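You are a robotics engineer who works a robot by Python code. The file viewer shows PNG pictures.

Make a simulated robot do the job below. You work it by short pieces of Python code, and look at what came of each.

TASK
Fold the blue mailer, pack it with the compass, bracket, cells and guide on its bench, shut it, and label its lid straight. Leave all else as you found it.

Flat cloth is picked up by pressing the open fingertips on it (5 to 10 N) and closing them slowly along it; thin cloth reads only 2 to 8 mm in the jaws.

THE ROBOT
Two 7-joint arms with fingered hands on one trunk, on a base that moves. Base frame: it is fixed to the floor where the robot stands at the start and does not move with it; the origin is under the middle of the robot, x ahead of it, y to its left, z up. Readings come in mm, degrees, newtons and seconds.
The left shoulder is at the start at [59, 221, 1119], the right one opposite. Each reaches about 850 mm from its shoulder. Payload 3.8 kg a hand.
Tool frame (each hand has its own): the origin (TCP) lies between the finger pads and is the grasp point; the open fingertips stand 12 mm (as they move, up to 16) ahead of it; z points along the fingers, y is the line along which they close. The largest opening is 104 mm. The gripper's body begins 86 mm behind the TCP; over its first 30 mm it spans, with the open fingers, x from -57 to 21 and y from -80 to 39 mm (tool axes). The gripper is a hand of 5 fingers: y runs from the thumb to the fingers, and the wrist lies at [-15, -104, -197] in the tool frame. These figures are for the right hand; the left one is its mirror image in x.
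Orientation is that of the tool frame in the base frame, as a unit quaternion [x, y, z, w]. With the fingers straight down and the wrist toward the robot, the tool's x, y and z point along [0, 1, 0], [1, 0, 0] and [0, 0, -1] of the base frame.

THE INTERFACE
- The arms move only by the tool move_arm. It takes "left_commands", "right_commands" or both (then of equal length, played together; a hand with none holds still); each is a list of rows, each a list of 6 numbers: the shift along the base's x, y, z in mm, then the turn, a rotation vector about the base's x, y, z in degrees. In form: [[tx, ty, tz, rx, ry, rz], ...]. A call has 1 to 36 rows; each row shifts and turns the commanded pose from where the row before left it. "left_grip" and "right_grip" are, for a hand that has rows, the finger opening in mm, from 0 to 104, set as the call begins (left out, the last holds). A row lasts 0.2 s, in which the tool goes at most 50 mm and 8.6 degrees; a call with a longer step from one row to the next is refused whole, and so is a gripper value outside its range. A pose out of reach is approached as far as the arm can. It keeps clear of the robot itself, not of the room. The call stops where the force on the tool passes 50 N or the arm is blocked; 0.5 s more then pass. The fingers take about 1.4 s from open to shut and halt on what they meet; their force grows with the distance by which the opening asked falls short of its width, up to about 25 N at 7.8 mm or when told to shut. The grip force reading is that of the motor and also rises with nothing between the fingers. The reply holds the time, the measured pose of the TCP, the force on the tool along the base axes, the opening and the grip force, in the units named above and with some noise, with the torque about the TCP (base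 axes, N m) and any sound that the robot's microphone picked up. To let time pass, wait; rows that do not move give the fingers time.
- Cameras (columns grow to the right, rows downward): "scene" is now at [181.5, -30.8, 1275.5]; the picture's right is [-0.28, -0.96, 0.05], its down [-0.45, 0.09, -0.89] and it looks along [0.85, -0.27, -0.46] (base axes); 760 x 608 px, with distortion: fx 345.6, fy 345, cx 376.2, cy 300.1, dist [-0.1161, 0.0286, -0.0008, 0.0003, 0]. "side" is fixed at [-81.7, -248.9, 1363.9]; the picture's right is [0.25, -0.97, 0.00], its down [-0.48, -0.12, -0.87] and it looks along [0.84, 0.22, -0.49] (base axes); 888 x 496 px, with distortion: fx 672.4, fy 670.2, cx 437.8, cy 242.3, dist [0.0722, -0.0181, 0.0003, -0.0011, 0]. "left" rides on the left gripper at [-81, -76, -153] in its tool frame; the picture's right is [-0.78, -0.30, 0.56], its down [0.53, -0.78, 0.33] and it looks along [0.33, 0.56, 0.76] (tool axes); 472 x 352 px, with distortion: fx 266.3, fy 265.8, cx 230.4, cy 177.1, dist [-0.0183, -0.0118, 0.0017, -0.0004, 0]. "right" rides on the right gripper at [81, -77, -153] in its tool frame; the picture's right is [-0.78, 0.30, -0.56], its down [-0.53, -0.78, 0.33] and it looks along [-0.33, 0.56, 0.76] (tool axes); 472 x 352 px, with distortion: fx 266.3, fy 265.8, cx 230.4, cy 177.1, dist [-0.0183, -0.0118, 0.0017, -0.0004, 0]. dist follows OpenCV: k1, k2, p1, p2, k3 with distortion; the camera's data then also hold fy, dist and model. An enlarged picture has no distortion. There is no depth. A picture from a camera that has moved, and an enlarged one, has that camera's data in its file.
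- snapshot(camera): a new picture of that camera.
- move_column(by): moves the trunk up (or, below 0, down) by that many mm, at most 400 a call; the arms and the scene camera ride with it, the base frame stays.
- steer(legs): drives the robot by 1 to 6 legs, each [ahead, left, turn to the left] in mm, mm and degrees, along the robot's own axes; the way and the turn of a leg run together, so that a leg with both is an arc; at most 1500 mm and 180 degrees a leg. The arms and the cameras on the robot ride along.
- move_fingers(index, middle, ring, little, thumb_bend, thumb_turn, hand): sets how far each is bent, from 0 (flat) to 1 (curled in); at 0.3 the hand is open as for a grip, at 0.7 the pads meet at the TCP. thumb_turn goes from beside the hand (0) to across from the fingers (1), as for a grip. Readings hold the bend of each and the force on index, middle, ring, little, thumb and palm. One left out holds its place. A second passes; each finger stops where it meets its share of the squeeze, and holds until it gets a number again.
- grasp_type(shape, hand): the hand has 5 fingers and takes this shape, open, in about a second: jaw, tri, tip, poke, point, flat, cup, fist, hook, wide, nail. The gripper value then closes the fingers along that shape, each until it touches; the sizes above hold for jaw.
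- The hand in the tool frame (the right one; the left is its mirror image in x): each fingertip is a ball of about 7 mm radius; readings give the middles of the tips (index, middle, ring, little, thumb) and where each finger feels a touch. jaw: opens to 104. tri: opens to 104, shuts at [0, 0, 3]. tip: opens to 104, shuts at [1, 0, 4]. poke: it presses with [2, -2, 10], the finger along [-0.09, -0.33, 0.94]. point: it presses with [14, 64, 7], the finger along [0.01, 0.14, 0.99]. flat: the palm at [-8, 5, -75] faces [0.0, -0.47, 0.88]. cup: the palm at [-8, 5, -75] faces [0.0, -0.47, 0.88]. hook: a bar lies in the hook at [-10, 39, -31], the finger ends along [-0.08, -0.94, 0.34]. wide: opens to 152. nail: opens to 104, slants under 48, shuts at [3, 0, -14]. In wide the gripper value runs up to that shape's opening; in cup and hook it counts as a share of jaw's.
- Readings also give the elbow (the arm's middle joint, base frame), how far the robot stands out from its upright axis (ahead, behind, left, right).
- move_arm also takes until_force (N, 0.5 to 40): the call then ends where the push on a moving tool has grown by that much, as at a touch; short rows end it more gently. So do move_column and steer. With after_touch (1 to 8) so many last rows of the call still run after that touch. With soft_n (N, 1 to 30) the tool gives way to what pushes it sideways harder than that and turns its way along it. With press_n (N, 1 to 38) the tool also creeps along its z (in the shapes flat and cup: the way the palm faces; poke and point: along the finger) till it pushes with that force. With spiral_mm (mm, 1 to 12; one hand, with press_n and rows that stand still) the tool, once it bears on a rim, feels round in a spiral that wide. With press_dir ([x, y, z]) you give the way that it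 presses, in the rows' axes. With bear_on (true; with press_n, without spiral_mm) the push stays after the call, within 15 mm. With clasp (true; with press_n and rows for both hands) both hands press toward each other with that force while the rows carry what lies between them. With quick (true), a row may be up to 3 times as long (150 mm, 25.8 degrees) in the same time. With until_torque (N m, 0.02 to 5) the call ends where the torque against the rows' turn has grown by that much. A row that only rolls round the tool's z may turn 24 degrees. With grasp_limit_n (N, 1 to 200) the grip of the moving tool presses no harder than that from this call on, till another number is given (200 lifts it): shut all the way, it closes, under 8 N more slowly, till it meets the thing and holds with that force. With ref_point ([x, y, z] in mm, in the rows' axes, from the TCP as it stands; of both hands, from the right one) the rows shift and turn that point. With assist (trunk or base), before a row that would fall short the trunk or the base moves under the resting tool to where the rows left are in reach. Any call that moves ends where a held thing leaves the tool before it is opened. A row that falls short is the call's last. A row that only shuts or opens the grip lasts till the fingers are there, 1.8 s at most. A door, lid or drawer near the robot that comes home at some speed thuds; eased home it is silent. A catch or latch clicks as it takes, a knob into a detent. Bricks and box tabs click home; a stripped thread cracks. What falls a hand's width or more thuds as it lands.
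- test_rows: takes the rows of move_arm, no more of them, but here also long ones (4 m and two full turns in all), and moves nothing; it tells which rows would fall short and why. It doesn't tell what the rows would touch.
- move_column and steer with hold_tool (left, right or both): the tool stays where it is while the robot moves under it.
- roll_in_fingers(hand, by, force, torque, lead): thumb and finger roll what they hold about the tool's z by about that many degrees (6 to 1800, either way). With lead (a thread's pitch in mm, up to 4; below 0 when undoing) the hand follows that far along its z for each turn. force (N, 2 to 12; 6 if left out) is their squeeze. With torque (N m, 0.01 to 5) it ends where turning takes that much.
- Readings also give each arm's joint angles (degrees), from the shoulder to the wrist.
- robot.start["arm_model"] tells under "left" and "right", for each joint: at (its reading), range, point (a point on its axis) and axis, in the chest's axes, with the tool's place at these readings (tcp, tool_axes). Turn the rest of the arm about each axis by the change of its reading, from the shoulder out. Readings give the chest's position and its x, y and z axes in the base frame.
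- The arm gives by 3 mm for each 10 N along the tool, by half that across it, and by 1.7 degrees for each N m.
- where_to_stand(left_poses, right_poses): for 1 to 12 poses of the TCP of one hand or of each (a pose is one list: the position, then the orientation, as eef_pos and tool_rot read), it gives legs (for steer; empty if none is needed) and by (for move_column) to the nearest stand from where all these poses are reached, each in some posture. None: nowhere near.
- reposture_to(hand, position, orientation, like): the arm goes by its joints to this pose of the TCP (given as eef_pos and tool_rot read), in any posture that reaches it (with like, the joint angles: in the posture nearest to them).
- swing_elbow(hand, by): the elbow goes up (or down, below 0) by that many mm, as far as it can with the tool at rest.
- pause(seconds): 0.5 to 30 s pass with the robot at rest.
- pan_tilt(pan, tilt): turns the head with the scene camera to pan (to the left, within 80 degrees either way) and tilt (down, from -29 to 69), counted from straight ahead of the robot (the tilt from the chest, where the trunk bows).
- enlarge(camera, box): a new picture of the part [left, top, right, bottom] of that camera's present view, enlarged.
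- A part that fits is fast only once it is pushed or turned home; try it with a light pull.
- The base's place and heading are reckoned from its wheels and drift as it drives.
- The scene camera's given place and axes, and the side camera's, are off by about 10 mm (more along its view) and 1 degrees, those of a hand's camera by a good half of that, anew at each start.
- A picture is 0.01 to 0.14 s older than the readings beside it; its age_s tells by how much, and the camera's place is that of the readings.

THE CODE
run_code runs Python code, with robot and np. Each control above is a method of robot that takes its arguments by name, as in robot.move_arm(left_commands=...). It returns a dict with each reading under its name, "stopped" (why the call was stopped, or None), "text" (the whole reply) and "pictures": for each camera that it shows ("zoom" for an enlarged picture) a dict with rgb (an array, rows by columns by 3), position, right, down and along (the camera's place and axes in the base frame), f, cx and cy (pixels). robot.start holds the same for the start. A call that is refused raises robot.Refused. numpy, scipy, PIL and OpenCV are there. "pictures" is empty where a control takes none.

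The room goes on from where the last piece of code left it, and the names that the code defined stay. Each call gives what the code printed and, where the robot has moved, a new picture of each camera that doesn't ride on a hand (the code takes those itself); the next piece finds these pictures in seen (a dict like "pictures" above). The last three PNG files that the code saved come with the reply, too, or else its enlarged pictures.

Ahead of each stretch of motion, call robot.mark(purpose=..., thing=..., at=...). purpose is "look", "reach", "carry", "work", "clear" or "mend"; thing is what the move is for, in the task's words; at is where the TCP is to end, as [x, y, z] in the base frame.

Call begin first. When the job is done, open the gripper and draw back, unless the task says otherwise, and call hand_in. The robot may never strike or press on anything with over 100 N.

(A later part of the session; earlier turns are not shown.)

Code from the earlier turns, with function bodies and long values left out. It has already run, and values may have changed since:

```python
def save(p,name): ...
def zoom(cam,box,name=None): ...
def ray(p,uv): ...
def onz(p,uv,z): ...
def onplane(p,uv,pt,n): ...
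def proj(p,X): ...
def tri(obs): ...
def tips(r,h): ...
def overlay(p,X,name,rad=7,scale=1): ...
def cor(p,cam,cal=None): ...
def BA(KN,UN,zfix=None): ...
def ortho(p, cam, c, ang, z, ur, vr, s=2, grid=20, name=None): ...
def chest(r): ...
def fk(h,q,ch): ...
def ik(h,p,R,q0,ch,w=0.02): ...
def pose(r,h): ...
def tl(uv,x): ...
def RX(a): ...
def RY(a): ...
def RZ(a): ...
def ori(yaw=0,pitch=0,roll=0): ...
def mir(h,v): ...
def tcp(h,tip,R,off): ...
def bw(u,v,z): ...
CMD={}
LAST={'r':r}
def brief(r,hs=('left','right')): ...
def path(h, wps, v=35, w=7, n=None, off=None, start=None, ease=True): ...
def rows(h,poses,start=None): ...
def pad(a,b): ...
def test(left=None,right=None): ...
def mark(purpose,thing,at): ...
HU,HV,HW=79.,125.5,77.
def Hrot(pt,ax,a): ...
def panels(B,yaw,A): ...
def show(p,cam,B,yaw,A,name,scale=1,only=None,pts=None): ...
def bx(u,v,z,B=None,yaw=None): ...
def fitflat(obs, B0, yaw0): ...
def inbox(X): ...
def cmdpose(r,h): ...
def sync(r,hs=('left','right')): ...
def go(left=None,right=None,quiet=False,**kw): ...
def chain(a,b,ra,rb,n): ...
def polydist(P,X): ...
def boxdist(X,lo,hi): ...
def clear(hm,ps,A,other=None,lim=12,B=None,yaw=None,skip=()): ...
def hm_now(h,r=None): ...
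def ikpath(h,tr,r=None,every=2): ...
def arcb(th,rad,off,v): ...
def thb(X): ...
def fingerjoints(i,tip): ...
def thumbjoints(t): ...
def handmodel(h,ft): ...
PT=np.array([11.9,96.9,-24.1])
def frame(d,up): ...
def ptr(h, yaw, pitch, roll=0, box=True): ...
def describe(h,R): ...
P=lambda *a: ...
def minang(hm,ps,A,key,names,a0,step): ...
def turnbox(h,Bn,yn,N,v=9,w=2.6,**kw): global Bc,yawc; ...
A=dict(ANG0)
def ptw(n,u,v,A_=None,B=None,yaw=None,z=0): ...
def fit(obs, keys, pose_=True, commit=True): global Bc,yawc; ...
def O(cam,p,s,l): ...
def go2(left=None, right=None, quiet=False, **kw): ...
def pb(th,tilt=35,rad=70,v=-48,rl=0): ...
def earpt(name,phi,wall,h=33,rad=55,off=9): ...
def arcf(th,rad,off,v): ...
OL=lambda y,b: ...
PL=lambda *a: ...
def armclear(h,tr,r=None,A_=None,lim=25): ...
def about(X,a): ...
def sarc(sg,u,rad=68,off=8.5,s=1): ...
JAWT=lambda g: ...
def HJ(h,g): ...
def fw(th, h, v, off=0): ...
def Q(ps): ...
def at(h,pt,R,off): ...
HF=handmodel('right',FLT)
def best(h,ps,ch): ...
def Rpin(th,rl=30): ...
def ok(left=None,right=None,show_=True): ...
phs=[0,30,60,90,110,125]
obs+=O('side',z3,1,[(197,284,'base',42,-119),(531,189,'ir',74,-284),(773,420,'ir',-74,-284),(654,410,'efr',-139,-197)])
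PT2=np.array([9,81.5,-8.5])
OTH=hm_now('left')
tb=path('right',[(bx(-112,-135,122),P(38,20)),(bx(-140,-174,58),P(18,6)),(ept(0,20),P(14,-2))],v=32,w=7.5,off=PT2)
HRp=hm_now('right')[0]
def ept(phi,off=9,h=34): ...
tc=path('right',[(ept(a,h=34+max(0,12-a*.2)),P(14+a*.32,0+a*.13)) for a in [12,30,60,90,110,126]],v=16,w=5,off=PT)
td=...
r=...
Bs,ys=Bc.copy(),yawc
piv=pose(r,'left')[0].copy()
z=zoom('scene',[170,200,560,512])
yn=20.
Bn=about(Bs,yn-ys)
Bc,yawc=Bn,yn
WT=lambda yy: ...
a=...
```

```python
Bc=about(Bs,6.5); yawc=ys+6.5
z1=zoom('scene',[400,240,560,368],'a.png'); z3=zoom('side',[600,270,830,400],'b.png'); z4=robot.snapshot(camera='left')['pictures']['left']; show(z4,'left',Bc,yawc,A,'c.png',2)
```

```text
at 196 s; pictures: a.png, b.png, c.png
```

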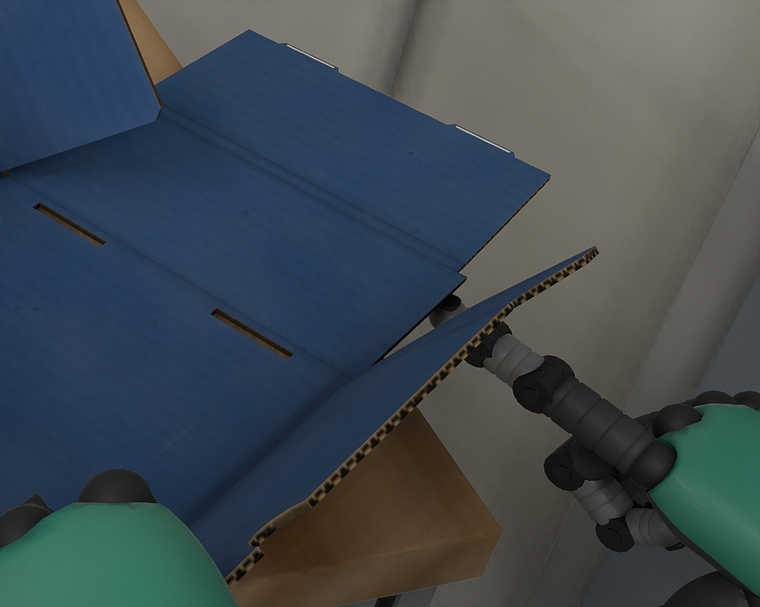

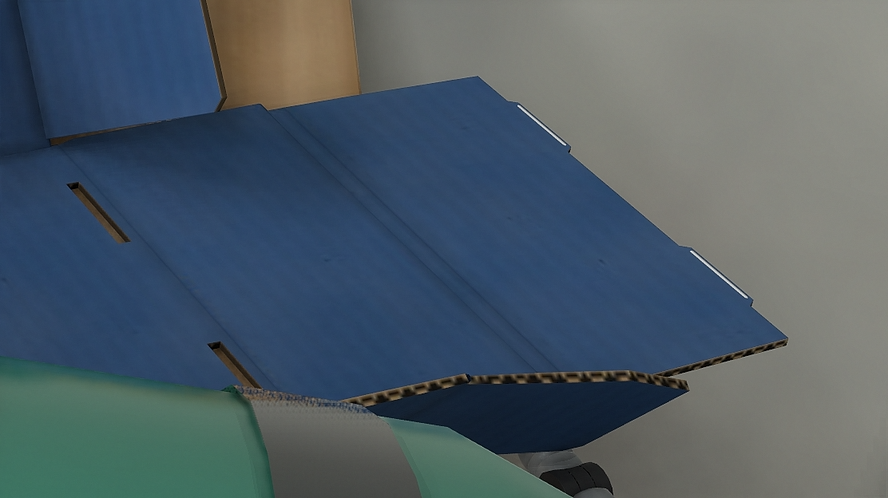

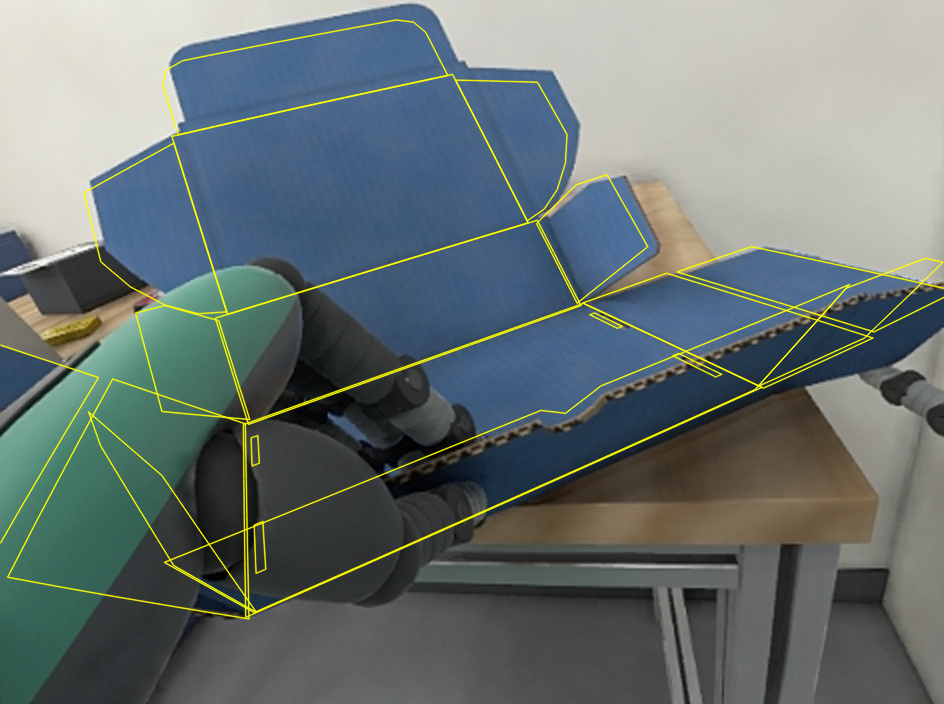

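```python
A['efr']=-13; sync(r,['left','right']); CMD['left']=pose(r,'left')
tipR=tips(r,'right')[0]; Rr=CMD['right'][1]
Bc,yawc=Bn,yn
print(inbox(tipR),describe('right',Rr))
tr=path('right',[(tipR+RZ(28)@[-25,-2,-12],Rr),(bx(-135,-205,-22),P(14,0)),(bx(-160,-186,0),P(16,6))],v=25,w=6,off=PT)
for i,ps in enumerate(tr): print(i,np.round(inbox(ps[0]+ps[1]@PT)),clear(HRp,ps,A,OTH,lim=25),'|',clear(HRp,ps,A,None,lim=25,B=about(Bs,6.5),yaw=ys+6.5))
pL,RL=CMD['left']
tl_=path('left',[(pL+[0,0,0.5],RZ(-12.5)@RL)],v=10,w=2.5)
if ok(right=tr) and ok(left=tl_):
    mark('mend','blue mailer',tr[-1][0]); r=go2(right=tr)
    mark('mend','blue mailer',tl_[-1][0]); r=go(left=tl_)
    z=zoom('scene',[170,200,560,512]); show(z,'scene',Bc,yawc,A,'a.png')
```

```text
[ -33.1 -186.   -13.6] [12. -6. -0.]
0 [ -41. -188.  -20.] efr:indexP0 sr:indexM3 ir:indexM9 | efr:indexD2 sr:indexD14 ir:indexD20
1 [ -58. -192.  -26.] efr:indexM4 sr:indexM9 ir:indexM14 | efr:indexD15
2 [ -80. -197.  -25.] efr:indexM5 sr:indexD14 ir:indexD18 | 
3 [-101. -204.  -25.] efr:indexD11 sr:indexD23 | 
4 [-123. -207.  -23.]  | 
5 [-144. -201.  -18.]  | 
6 [-155. -192.   -7.]  | 
7 [-160. -186.    0.]  | 
8 rows: every row is in reach
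7 rows: every row is in reach
t 198.3 stopped: None
  left [407.4, -240.7, 908.8] F [0.5, -0.1, 1.1] M [0.03, -0.03, -0.06] gap 0.0 gf 15.8 ff [7.2, 6.0, 2.2, 0.1, 14.6, 0.1] elb [239. 105. 896.]
  right [374.3, -518.4, 789.9] F [-0.9, -0.8, 0.3] M [-0.01, 0.0, -0.02] gap 152.5 gf 0.1 ff [0.0, 0.0, 0.0, 0.0, 0.0, 0.1] elb [ -84. -515.  980.]
  extra {'left_touch': [[-6.8, -1.7, 4.3], [11.0, -3.1, 3.3], [26.8, -5.2, -0.2], None, [1.2, -5.4, 1.5]], "right joints allow a turn about the tool's z of": [40.0, -140.0]}
t 200.7 stopped: None
  left [404.9, -240.2, 910.5] F [0.9, -0.3, 0.1] M [-0.03, -0.01, 0.04] gap 0.0 gf 16.6 ff [11.3, 4.1, 0.0, 0.1, 15.3, 0.0] elb [246. 149. 896.]
  right [374.6, -518.4, 789.8] F [0.2, -0.1, 0.5] M [0.03, 0.0, 0.02] gap 152.5 gf 0.2 ff [0.0, 0.0, 0.0, 0.0, 0.1, 0.1] elb [ -83. -516.  981.]
  extra {'left_touch': [[-9.6, -1.0, 4.9], [9.7, -4.6, 2.9], None, None, [-0.7, -5.9, 2.5]], "left joints allow a turn about the tool's z of": [190.0, -50.0]}
at 201 s; pictures: scene, side, a.png
```

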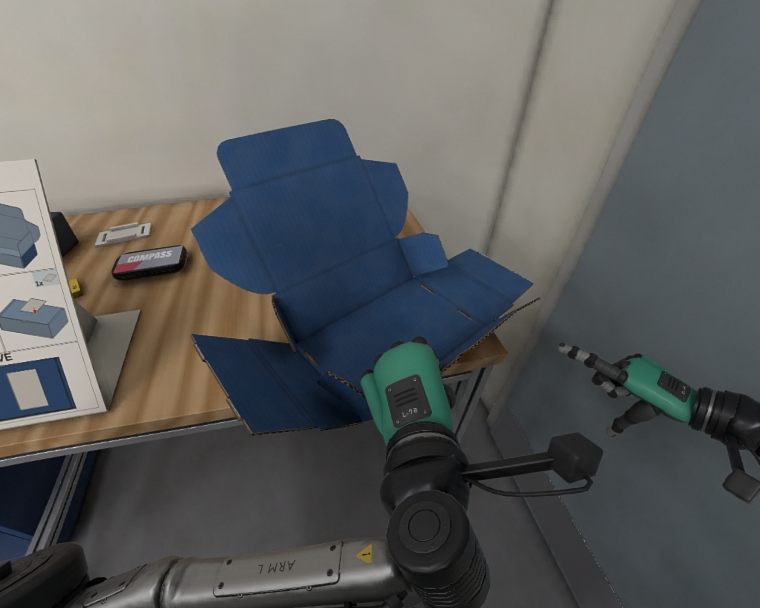

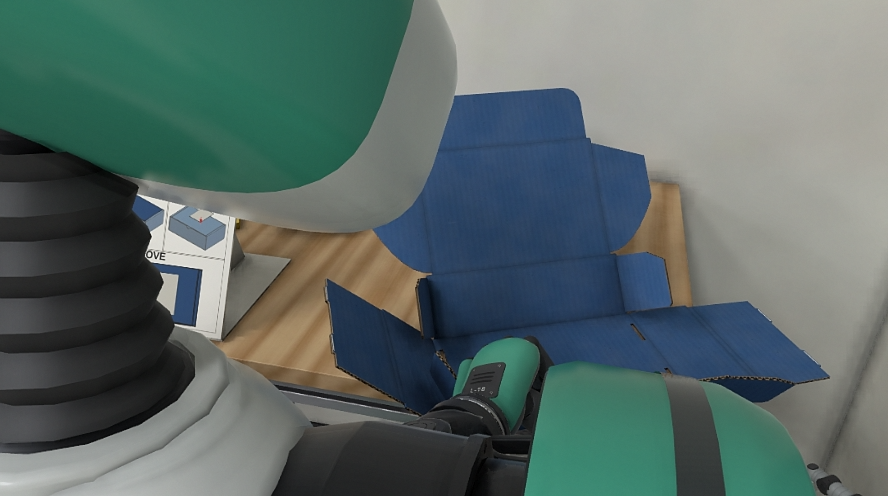

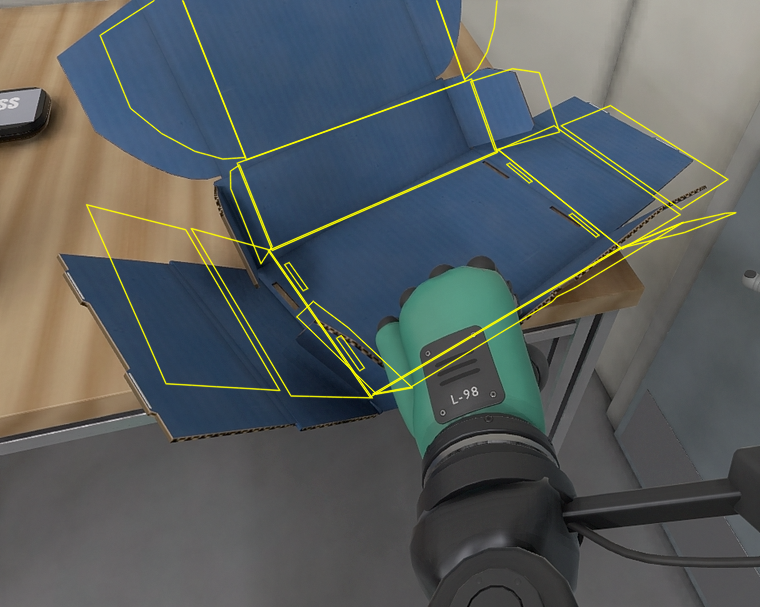

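```python
z1=zoom('scene',[380,220,560,364],'a.png'); z2=zoom('scene',[180,270,400,446],'b.png'); z3=zoom('side',[300,250,560,420],'c.png')
```

```text
at 201 s; pictures: a.png, b.png, c.png
```

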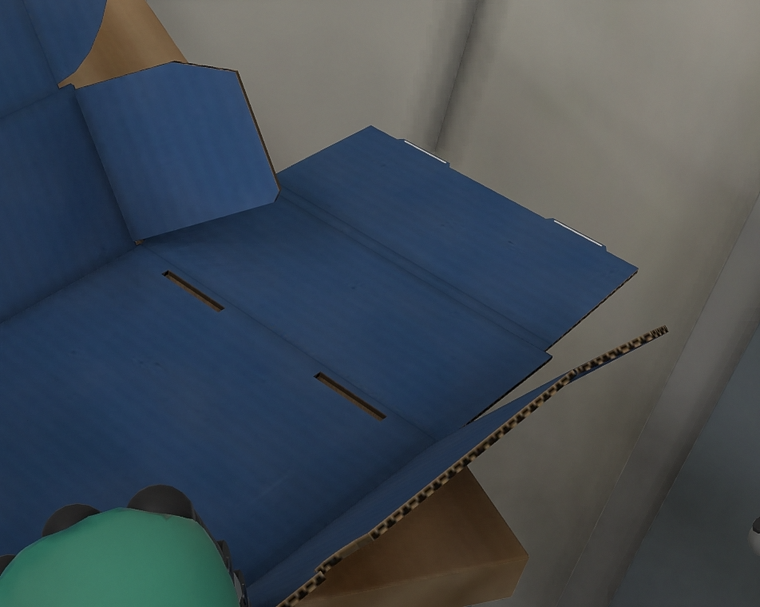

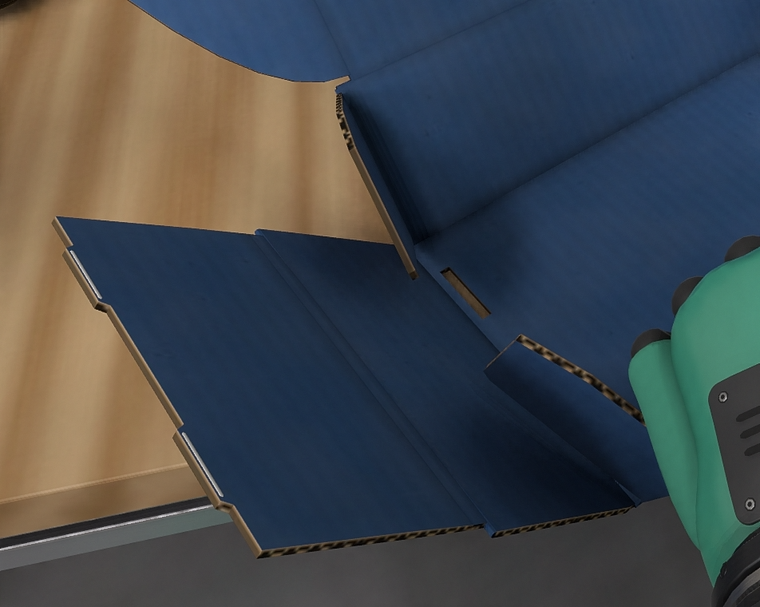

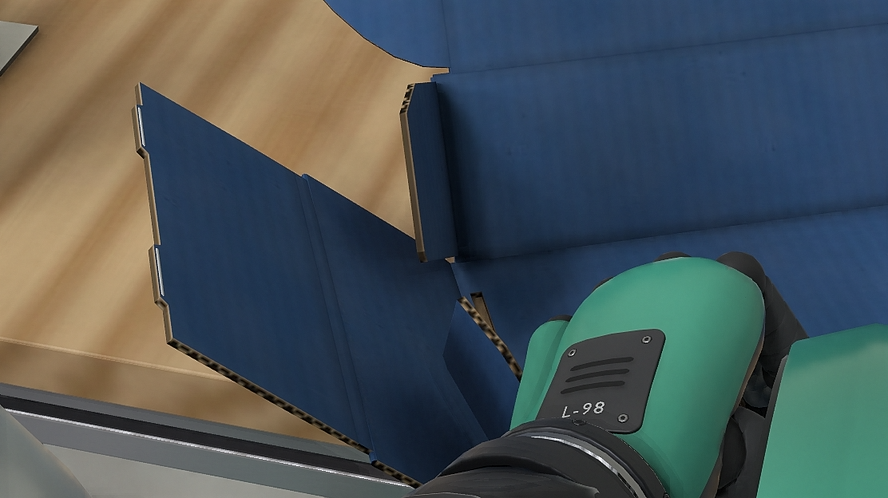

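```python
Bc,yawc=Bs.copy(),ys
obs=O('scene',z1,1,[(193,291,'base',42,-119),(350,396,'base',-42,-119),(371,126,'ir',74,-284),(638,269,'ir',-74,-284),(667,326,'efr',-139,-197),(238,71,'ebr',139,-197)])
obs+=O('scene',z2,1,[(466,293,'base',42,119),(58,217,'il',74,284),(262,550,'il',-74,284),(261,230,'sl',80,203),(494,531,'sl',-80,203),(519,336,'efl',-139,197),(343,93,'back',156,122.5)])
obs+=O('side',z3,1,[(140,83,'il',74,284),(172,338,'il',-74,284),(306,175,'sl',80,203),(413,113,'ebl',139,197)][:3])
fit(obs,['sl','il','front','efr','back','ebr','efl'])
```

```text
fit [ 511.5 -230.9  863.3] 26.7 {'sl': np.float64(42.2), 'il': np.float64(0.6), 'front': np.float64(61.2), 'efr': np.float64(-9.2), 'back': np.float64(52.8), 'ebr': np.float64(68.7), 'efl': np.float64(69.6)} res [-0.1  0.1 -0.1  0.7 -0.7 -0.1  0.7  1.2 -0.3  0.1  0.2  0.3 -0.  -0.8 -0.1 -1.1  1.1  0.5 -0.4 -0.5  0.5 -0.  -0.  -0.  -1.5 -2.2 -0.3 -0.   0.6
  1.9 -0.4  0.3]
at 201 s; pictures: none, as the robot has not moved
```

```python
sync(r,['left']); CMD['left']=pose(r,'left'); A['il']=0
HW=handmodel('left',[mir('left',t) for t in WT(68)]); HW2=handmodel('left',[mir('left',t) for t in WT(83)])
print(clear(HW2,CMD['left'],A,None,lim=20))
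FO=[-2,68,0]
for yw,pit,rl,vv in[(-10,18,-8,15),(-20,18,-8,5),(-25,14,-10,0),(-15,12,-12,10),(-30,18,-8,-5)]:
    R=ori(yawc+yw,pit,rl); ps=at('left',bx(-22,vv,12),R,FO)
    t=path('left',[(ps[0]+RZ(yawc)@[-18,8,30],ori(yawc+yw*.8-3,pit*.4-12,rl*.6-13)),ps],v=20,w=7)
    print(yw,pit,rl,np.round(inbox(ps[0]+R@[0,-68,-2])),[clear(HW,x,A,None,lim=8) for x in t]); ok(left=t); ikpath('left',t,every=30)
```

```text
front:palm17 efl:palm12
-10 18 -8 [-149.   36.   56.] ['', '', '', '', '', '', '', '', '', 'base:middleD4 table:middleD7']
10 rows: every row is in reach
   0 [ 49.   5. -81. 119. -27. -95.  94.] 0.0 elb [248. 138. 896.]
   6 [  38.  -20.  -54.  105.  -17. -112.   68.] 3.7 elb [201.  21. 895.]
   7 [  40.  -20.  -51.  101.  -11. -112.   68.] 7.0 elb [210.  22. 900.]
   8 [  43.  -20.  -48.   96.   -5. -112.   69.] 9.5 elb [220.  23. 907.]
   9 [  44.  -20.  -47.   94.   -2. -112.   69.] 10.8 elb [226.  23. 912.]
-20 18 -8 [-143.   47.   56.] ['', '', '', '', '', '', '', '', 'base:middleD4 table:middleD7']
9 rows: every row is in reach
   0 [ 49.   5. -80. 120. -26. -95.  94.] 0.0 elb [249. 141. 897.]
   8 [  60.  -11.  -56.   91.   24. -112.   76.] 0.0 elb [287.  64. 953.]
-25 14 -10 [-142.   54.   47.] ['', '', '', '', '', '', '', '', 'base:ringD4 front:thumb7 table:ringD6']
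9 rows: every row is in reach
   0 [ 49.   6. -81. 120. -26. -94.  94.] 0.0 elb [249. 144. 897.]
   8 [  54.  -11.  -54.   96.   16. -110.   69.] 0.0 elb [270.  65. 932.]
-15 12 -12 [-150.   43.   43.] ['', '', '', '', '', '', '', 'base:ringD3 table:ringD6']
8 rows: every row is in reach
   0 [ 49.   5. -81. 119. -26. -95.  94.] 0.0 elb [248. 139. 896.]
   7 [  50.  -13.  -55.   97.    6. -112.   76.] 0.0 elb [252.  53. 918.]
-30 18 -8 [-134.   58.   56.] ['', '', '', '', '', '', '', '', '', 'base:middleD4 front:thumbD4 table:middleD7']
10 rows: every row is in reach
   0 [ 49.   6. -81. 120. -25. -94.  94.] 0.0 elb [249. 145. 897.]
   9 [  58.  -11.  -53.   91.   23. -110.   64.] 0.0 elb [281.  63. 947.]
at 201 s; pictures: scene, side
```

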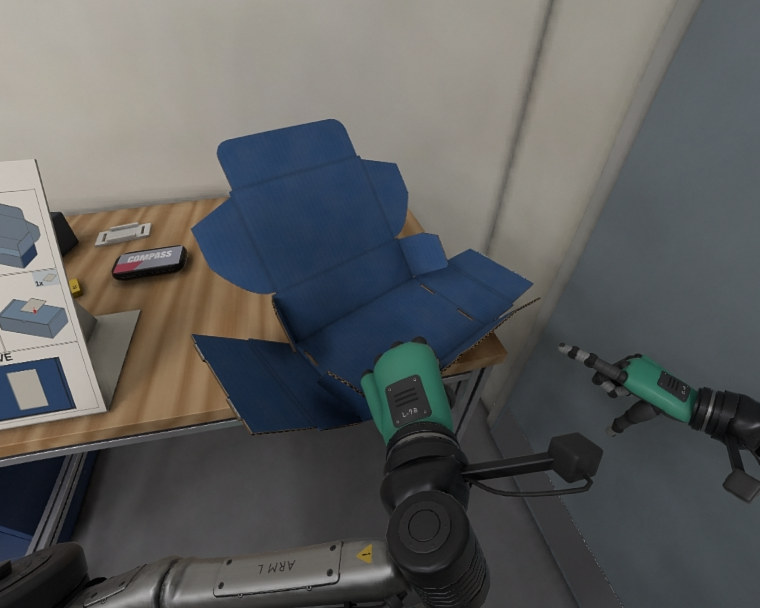

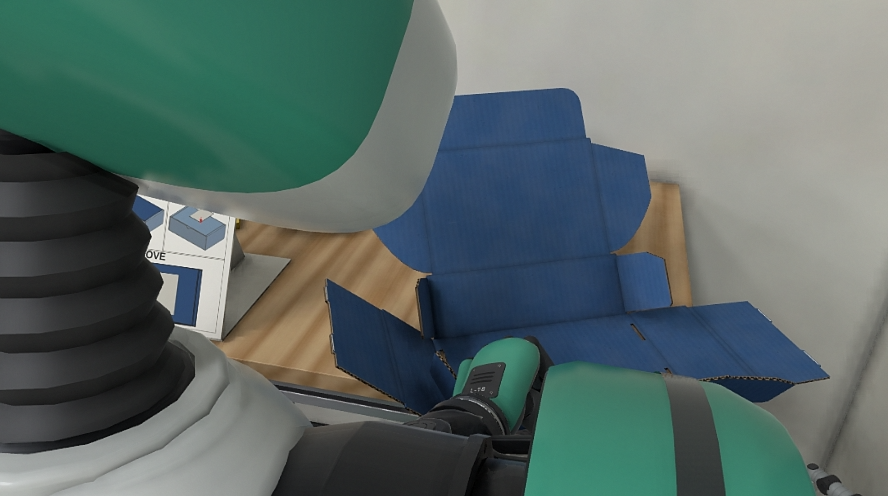

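```python
R=ori(yawc-22,14,-8); psL=at('left',bx(-20,16,12),R,FO)
Rf=ori(yawc-15,-32); psF=at('right',bx(-72,-88,76),Rf,[-8,5,-75])
print(clear(HF,psF,{**A,'front':89,'back':87,'efr':88,'ebr':88,'efl':88,'ebl':88,'sr':45},(HW,psL),lim=40))
t=path('left',[(psL[0]+RZ(yawc)@[-18,8,30],ori(yawc-20,-6,-18)),psL],v=20,w=7)
print([clear(HW,x,A,None,lim=8) for x in t])
if ok(left=t):
    mark('mend','blue mailer',psL[0])
    r=robot.grasp_type(shape='wide',hand='left'); LAST['r']=r; print(r['stopped'],r['left_fingertips'])
    r=go2(left=t,left_grip=122,grasp_limit_n=200); print(r['left_fingertips'],inbox(tips(r,'left')))
    z=zoom('scene',[170,200,560,512]); show(z,'scene',Bc,yawc,A,'a.png')
```

```text
base:thumb23 front:thumb-9 back:middleD36 lid:middleD36 efr:palm3 ebr:middleD1 wr:middleD36 sr:littleD29 ir:littleD30 table:thumb23 other:cam6
['', '', '', '', '', '', '', '', 'base:middleD4 front:thumb8 table:middleD7']
9 rows: every row is in reach
None [[-6.4, 79.8, -12.5], [11.4, 79.0, -10.0], [29.1, 78.8, -13.1], [48.3, 72.3, -30.6], [0.6, -79.6, -10.7]]
t 204.1 stopped: None
  left [421.8, -234.0, 892.8] F [0.5, -0.9, -0.2] M [0.0, 0.03, -0.03] gap 122.9 gf 0.1 ff [0.1, 0.1, 0.1, 0.1, 0.0, 0.0] elb [307. 102. 966.]
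  right [374.7, -518.4, 789.9] F [0.2, 0.2, 0.8] M [-0.01, -0.01, 0.0] gap 152.5 gf 0.0 ff [0.1, 0.1, 0.0, 0.0, 0.0, 0.0] elb [ -83. -516.  981.]
  extra {"left joints allow a turn about the tool's z of": [180.0, -80.0]}
[[-6.5, 66.5, -2.7], [11.1, 67.7, -0.4], [28.5, 69.3, -5.1], [42.8, 66.0, -25.1], [0.9, -69.4, -3.9]] [[ -23.3    7.3   16.5]
 [ -16.9   23.1   11.5]
 [  -8.2   38.9   13.2]
 [  -0.7   54.3   31.1]
 [-142.4   64.    50.3]]
at 204 s; pictures: scene, side, a.png
```

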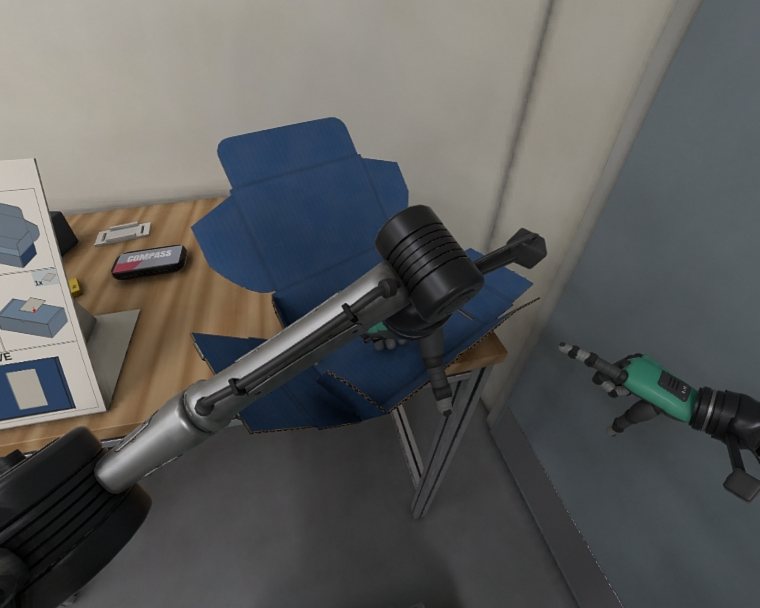

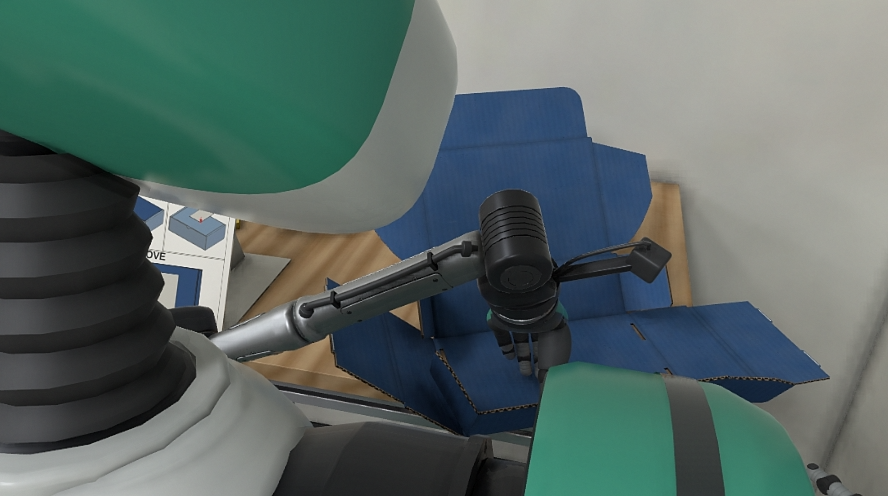

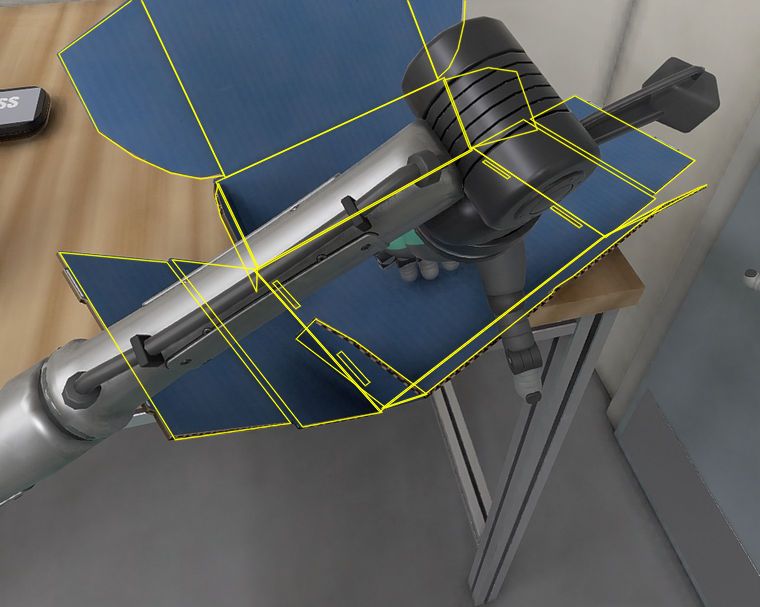

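```python
mark('work','blue mailer',CMD['left'][0]-[0,0,5])
r=go(left=[CMD['left']]*4,press_n=12,press_dir=[0,0,-1],bear_on=True); print(inbox(tips(r,'left')))
OTH=hm_now('left'); sync(r,['right'])
def ept(phi,off=9,h=30,rad=56): return earpt('efr',phi,A['front'],h=h,rad=rad,off=off)
tc=path('right',[(ept(-10,20),P(14,4))]+[(ept(a),P(14+max(a,0)*.32,4+a*.11)) for a in [-5,15,35,60]],v=16,w=5,off=PT)
a=-9
for i,ps in enumerate(tc):
    a=minang(HRp,ps,A,'efr',['efr'],a,2)
    print(i,np.round(inbox(ps[0]+ps[1]@PT)),a,clear(HRp,ps,{**A,'efr':a},OTH,lim=20))
if ok(right=tc):
    mark('work','blue mailer',tc[-1][0]); r=go2(right=tc); print(inbox(tips(r,'right')[0]))
    A['efr']=60; z=zoom('scene',[400,240,620,416]); show(z,'scene',Bc,yawc,A,'a.png'); show(zoom('side',[600,270,860,420]),'side',Bc,yawc,A,'b.png')
```

```text
left off by [-0.9 -0.9 -9.2]
t 205.0 stopped: None
  left [420.3, -233.6, 885.6] F [-0.5, 0.2, 9.7] M [0.19, -0.67, 0.08] gap 123.5 gf 0.0 ff [0.0, 10.4, 0.0, 0.1, 0.1, 0.0] elb [301.  96. 961.]
  right [373.8, -518.1, 790.1] F [-0.3, -0.1, -0.4] M [-0.03, 0.0, -0.02] gap 152.5 gf 0.1 ff [0.0, 0.0, 0.0, 0.0, 0.0, 0.0] elb [ -83. -516.  981.]
  extra {'left_mean force': [-0.52, 0.27, 5.59], 'left_still pressing with': 12, 'left_touch': [None, [14.1, 69.8, 6.1], None, None, None], 'right_mean force': [-0.15, -0.19, -0.15], "left joints allow a turn about the tool's z of": [170.0, -80.0]}
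[[ -24.1    8.4   11. ]
 [ -17.7   24.     7.5]
 [  -9.    40.     7.7]
 [  -2.    55.6   25.6]
 [-144.1   65.    41.4]]
0 [-178. -176.   -0.] -9 
1 [-164. -174.    1.] -9 
2 [-149. -172.    3.] -9 
3 [-133. -173.    7.] -9 
4 [-118. -174.   11.] -9 efr:indexD12
5 [-105. -178.   19.] -3 efr:indexD2
6 [ -91. -179.   26.] 11 efr:indexD1
7 [ -79. -177.   33.] 27 efr:indexD2
8 [ -68. -171.   39.] 41 efr:indexD1
9 [ -59. -163.   44.] 53 efr:indexD1
10 [ -55. -158.   46.] 59 efr:indexD0
11 rows: every row is in reach
t 207.9 stopped: None
  left [419.8, -233.4, 885.6] F [-1.5, 1.1, 12.0] M [0.28, -0.78, 0.08] gap 123.3 gf 0.2 ff [0.0, 12.1, 0.1, 0.0, 0.0, 0.0] elb [301.  96. 961.]
  right [502.2, -464.7, 842.8] F [-0.8, -1.7, -1.1] M [0.07, -0.03, 0.0] gap 148.8 gf 0.6 ff [0.9, 0.1, 0.0, 0.0, 0.0, 0.0] elb [  84. -573. 1013.]
  extra {'left_still pressing with': 12, 'left_touch': [None, [16.1, 71.9, 6.5], None, None, None], 'right_touch': [[18.0, 101.4, -20.4], None, None, None, None], "right joints allow a turn about the tool's z of": [40.0, -110.0]}
[ -56.3 -159.2   42.2]
at 208 s; pictures: scene, side, a.png, b.png
```

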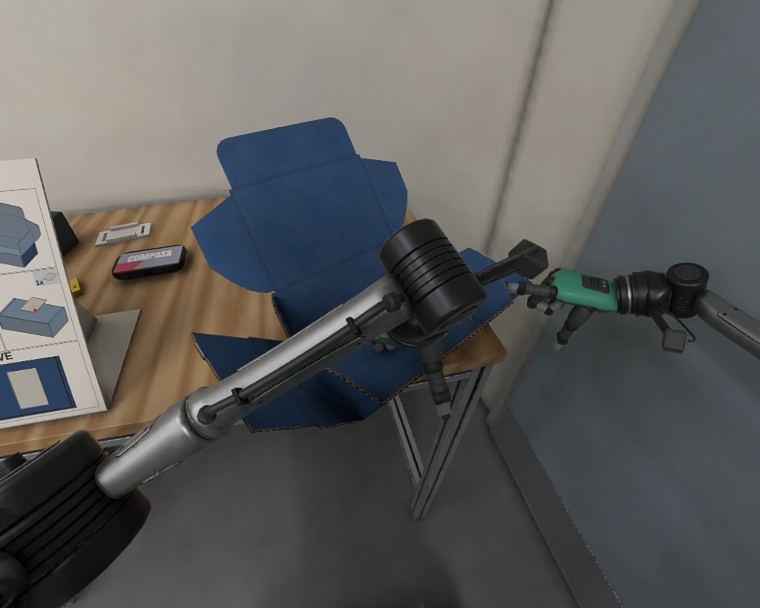

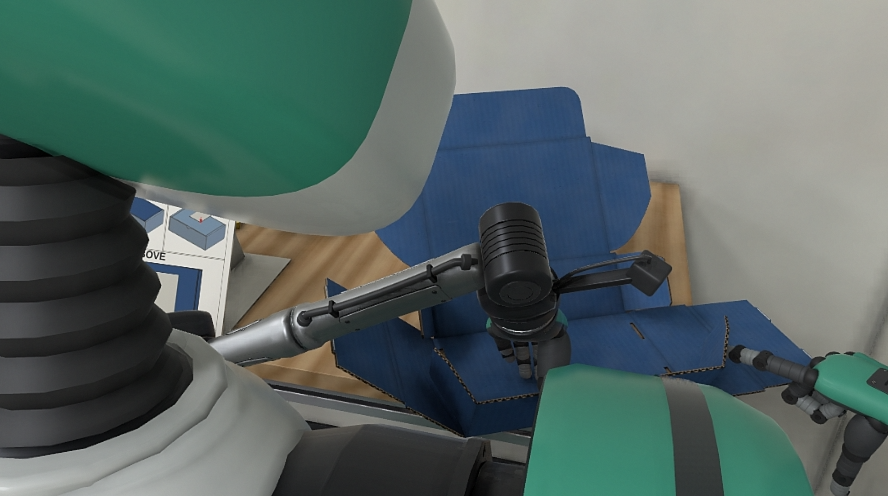

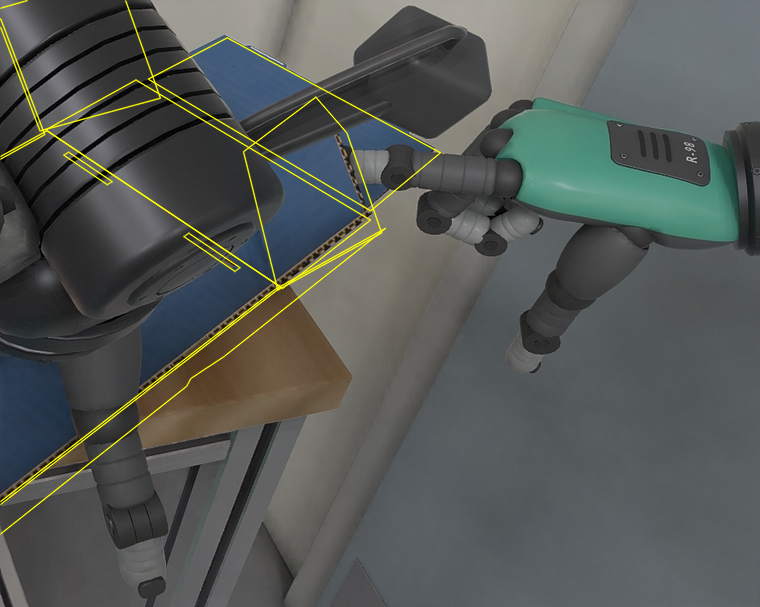

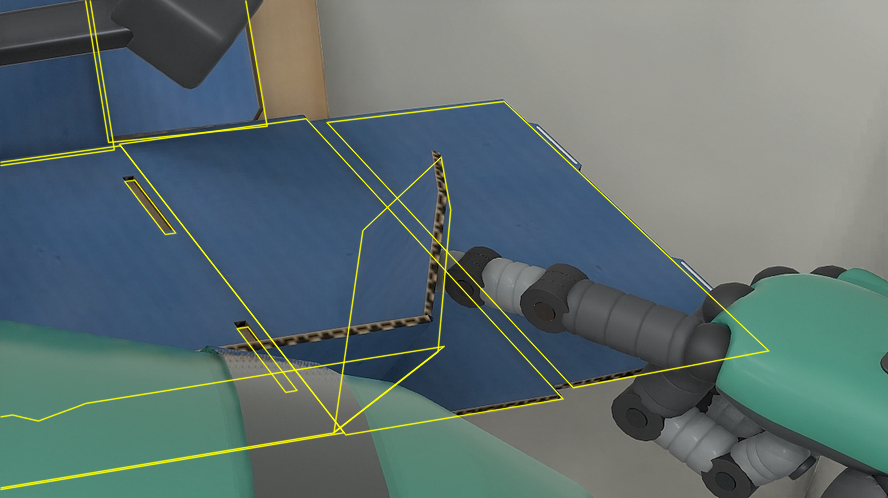

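```python
def e2(phi,wall,h=30,rad=56,off=9): return earpt('efr',phi,wall,h=h,rad=rad,off=off)
tc=path('right',[(e2(a,wl_),P(14+a*.32,4+a*.11)) for a,wl_ in [(75,65),(95,62),(112,59),(126,57)]],v=14,w=5,off=PT)
for i,ps in enumerate(tc): print(i,np.round(inbox(ps[0]+ps[1]@PT)),clear(HRp,ps,A,OTH,lim=25,skip=('efr',)))
if ok(right=tc):
    mark('work','blue mailer',tc[-1][0]); r=go2(right=tc); print(inbox(tips(r,'right')[0]))
    A['efr']=125; A['front']=57; show(zoom('side',[600,270,860,420]),'side',Bc,yawc,A,'b.png'); show(robot.snapshot(camera='left')['pictures']['left'],'left',Bc,yawc,A,'a.png',2)
```

```text
0 [ -51. -155.   46.] sr:middleP20 ir:middleP22
1 [ -45. -146.   47.] sr:middleP17 ir:ringP18
2 [ -43. -135.   50.] sr:middleM19 ir:ringP20
3 [ -44. -123.   52.] sr:middleM21 ir:ringM23
4 [ -47. -111.   53.] sr:middleM23
5 [ -50. -102.   52.] sr:middleM24
6 [-53. -97.  51.] sr:middleM24
7 rows: every row is in reach
t 210.6 stopped: None
  left [420.2, -233.7, 885.3] F [-2.9, 1.0, 11.6] M [0.23, -0.71, 0.08] gap 123.7 gf 0.0 ff [0.0, 11.8, 0.1, 0.0, 0.0, 0.0] elb [303. 100. 961.]
  right [502.7, -423.5, 856.9] F [0.2, -0.1, 0.6] M [0.02, 0.0, -0.02] gap 148.8 gf 0.0 ff [0.5, 0.0, 0.1, 0.0, 0.0, 0.1] elb [ 148. -554. 1006.]
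  extra {'left_still pressing with': 12, 'left_touch': [None, [14.4, 70.1, 6.0], None, None, None], 'right_touch': [[8.1, 98.2, -19.6], None, None, None, None], "right joints allow a turn about the tool's z of": [100.0, -100.0]}
[ -46.3 -106.    48.6]
at 212 s; pictures: scene, side, b.png, a.png
```

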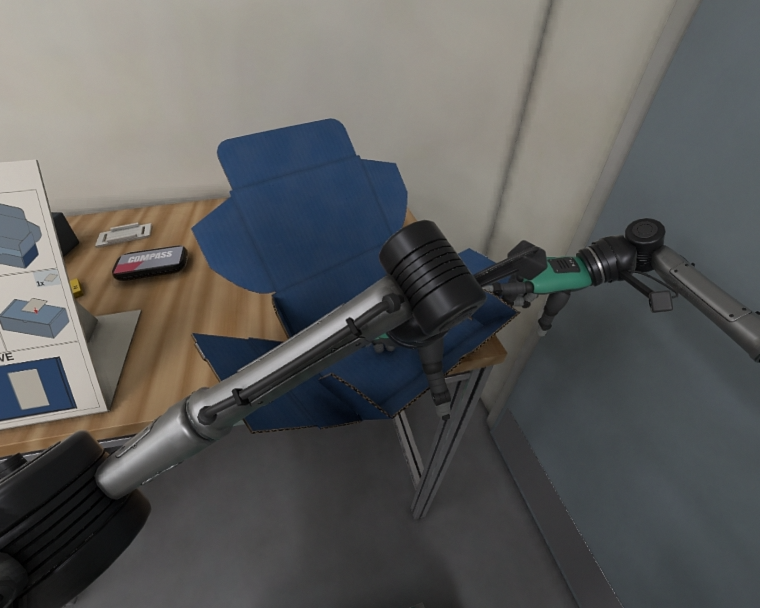

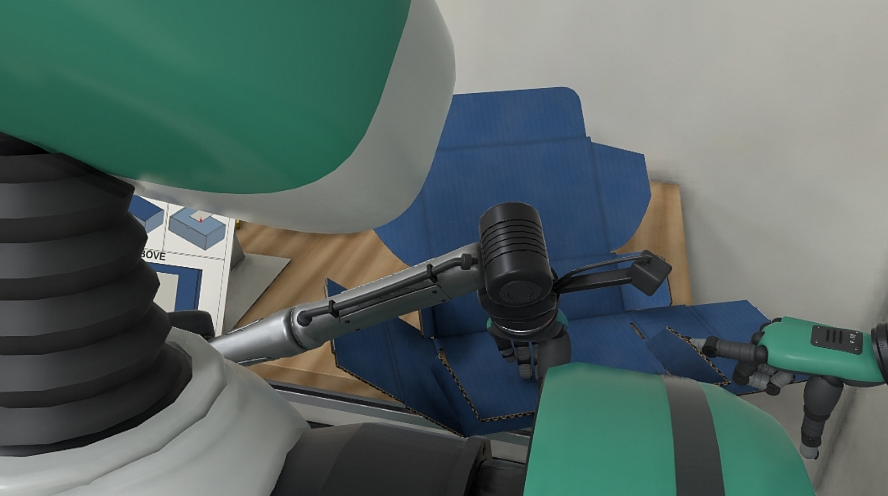

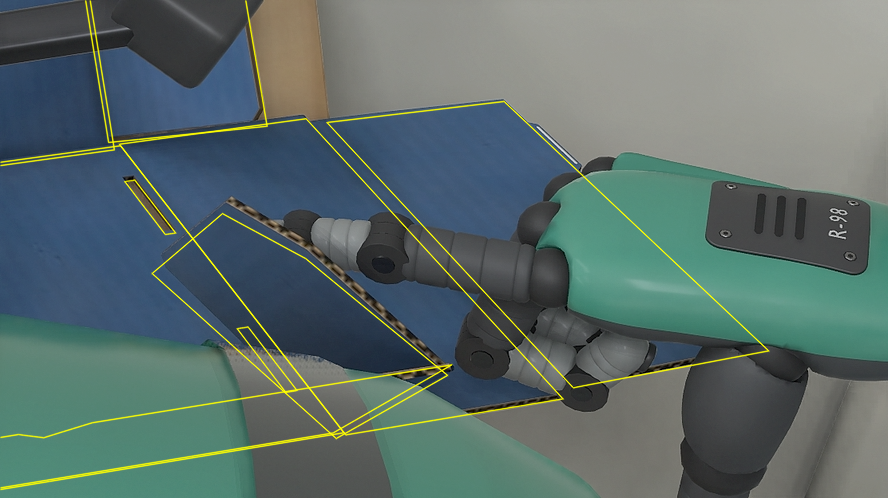

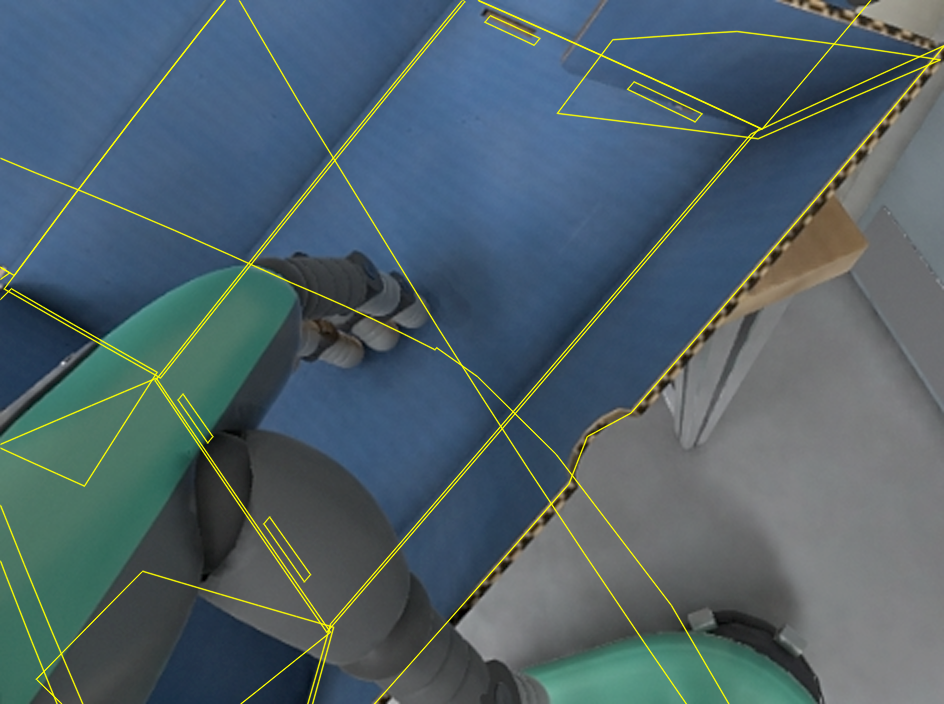

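```python
A3={**A,'efr':52,'front':60}
td=path('right',[(e2(85,60),P(42,14)),(e2(45,60),P(26,10)),(bx(-92,-198,26),P(12,3)),(bx(-100,-199,-18),P(6,-4)),(bx(-58,-195,-19),P(6,-7))],v=22,w=7,off=PT)
for i,ps in enumerate(td): print(i,np.round(inbox(ps[0]+ps[1]@PT)),clear(HRp,ps,A3,OTH,lim=15))
te=path('right',[(sarc(a,-52+a*.08,rad=69-a*.04,s=-1),P(8+a*.36,-7+a*.13)) for a in[8,20,40,60,80,95,110]],v=14,w=5,off=PT,start=td[-1])
for i,ps in enumerate(te):
    b=inbox(ps[0]+ps[1]@PT); a=max(0,np.degrees(np.arctan2(b[2]+1.5,-b[1]-HV))+7.3)
    print(i,np.round(b),round(a),clear(HRp,ps,{**A3,'sr':a,'efr':max(52,a+20),'ebr':max(68,a+15)},OTH,lim=15))
if ok(right=td+te):
    mark('reach','blue mailer',td[-1][0]); r=go2(right=td); print(inbox(tips(r,'right')[0]))
    A.update(efr=54,front=60); show(zoom('scene',[400,240,620,416]),'scene',Bc,yawc,A,'a.png'); show(zoom('side',[600,270,860,420]),'side',Bc,yawc,A,'b.png')
```

```text
0 [ -50. -106.   52.] efr:indexP-10
1 [ -45. -124.   52.] efr:indexP-9
2 [ -49. -141.   52.] efr:indexM-9
3 [ -56. -155.   47.] efr:indexD-7
4 [ -65. -168.   41.] efr:indexD7
5 [ -77. -183.   36.] 
6 [ -89. -196.   29.] 
7 [ -96. -199.   11.] sr:indexD13
8 [ -99. -199.  -11.] sr:indexD14
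9 [ -86. -198.  -19.] sr:indexD10
10 [ -68. -196.  -19.] sr:indexD5 ir:indexD10
11 [ -58. -195.  -19.] sr:indexM3 ir:indexM8
0 [ -55. -195.  -14.] 0 sr:indexM-2 ir:indexM4
1 [ -52. -195.   -3.] 6 sr:indexM-5 ir:indexM1
2 [ -51. -193.   10.] 17 sr:indexM-5 ir:indexM-0
3 [ -50. -190.   22.] 28 sr:indexM-3 ir:indexM-1
4 [ -49. -183.   34.] 39 sr:indexM-1 ir:indexM1
5 [ -48. -175.   44.] 50 sr:indexD0 ir:indexM3
6 [ -47. -165.   53.] 61 sr:indexD0 ir:indexM5
7 [ -46. -154.   59.] 72 sr:indexD0 ir:indexD8
8 [ -45. -141.   63.] 83 sr:indexD0 ir:indexD10
9 [ -44. -128.   64.] 95 sr:indexD0 ir:indexD12
10 [ -44. -117.   63.] 105 sr:indexD0 ir:indexD12
11 [ -43. -111.   62.] 110 sr:indexD1 ir:indexD13
24 rows: every row is in reach
t 214.9 stopped: None
  left [420.2, -233.6, 885.5] F [-1.2, -0.1, 12.6] M [0.21, -0.79, 0.03] gap 123.3 gf 0.1 ff [0.0, 11.9, 0.1, 0.1, 0.0, 0.0] elb [304. 100. 966.]
  right [508.4, -462.6, 759.0] F [-0.5, 0.2, 0.3] M [-0.05, -0.02, 0.01] gap 151.3 gf 0.1 ff [0.0, 0.0, 0.1, 0.0, 0.1, 0.0] elb [  21. -498.  903.]
  extra {'left_still pressing with': 12, 'left_touch': [None, [15.4, 71.4, 6.0], None, None, None], "right joints allow a turn about the tool's z of": [70.0, -130.0]}
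[ -57.9 -195.2  -18.5]
at 215 s; pictures: scene, side, a.png, b.png
```

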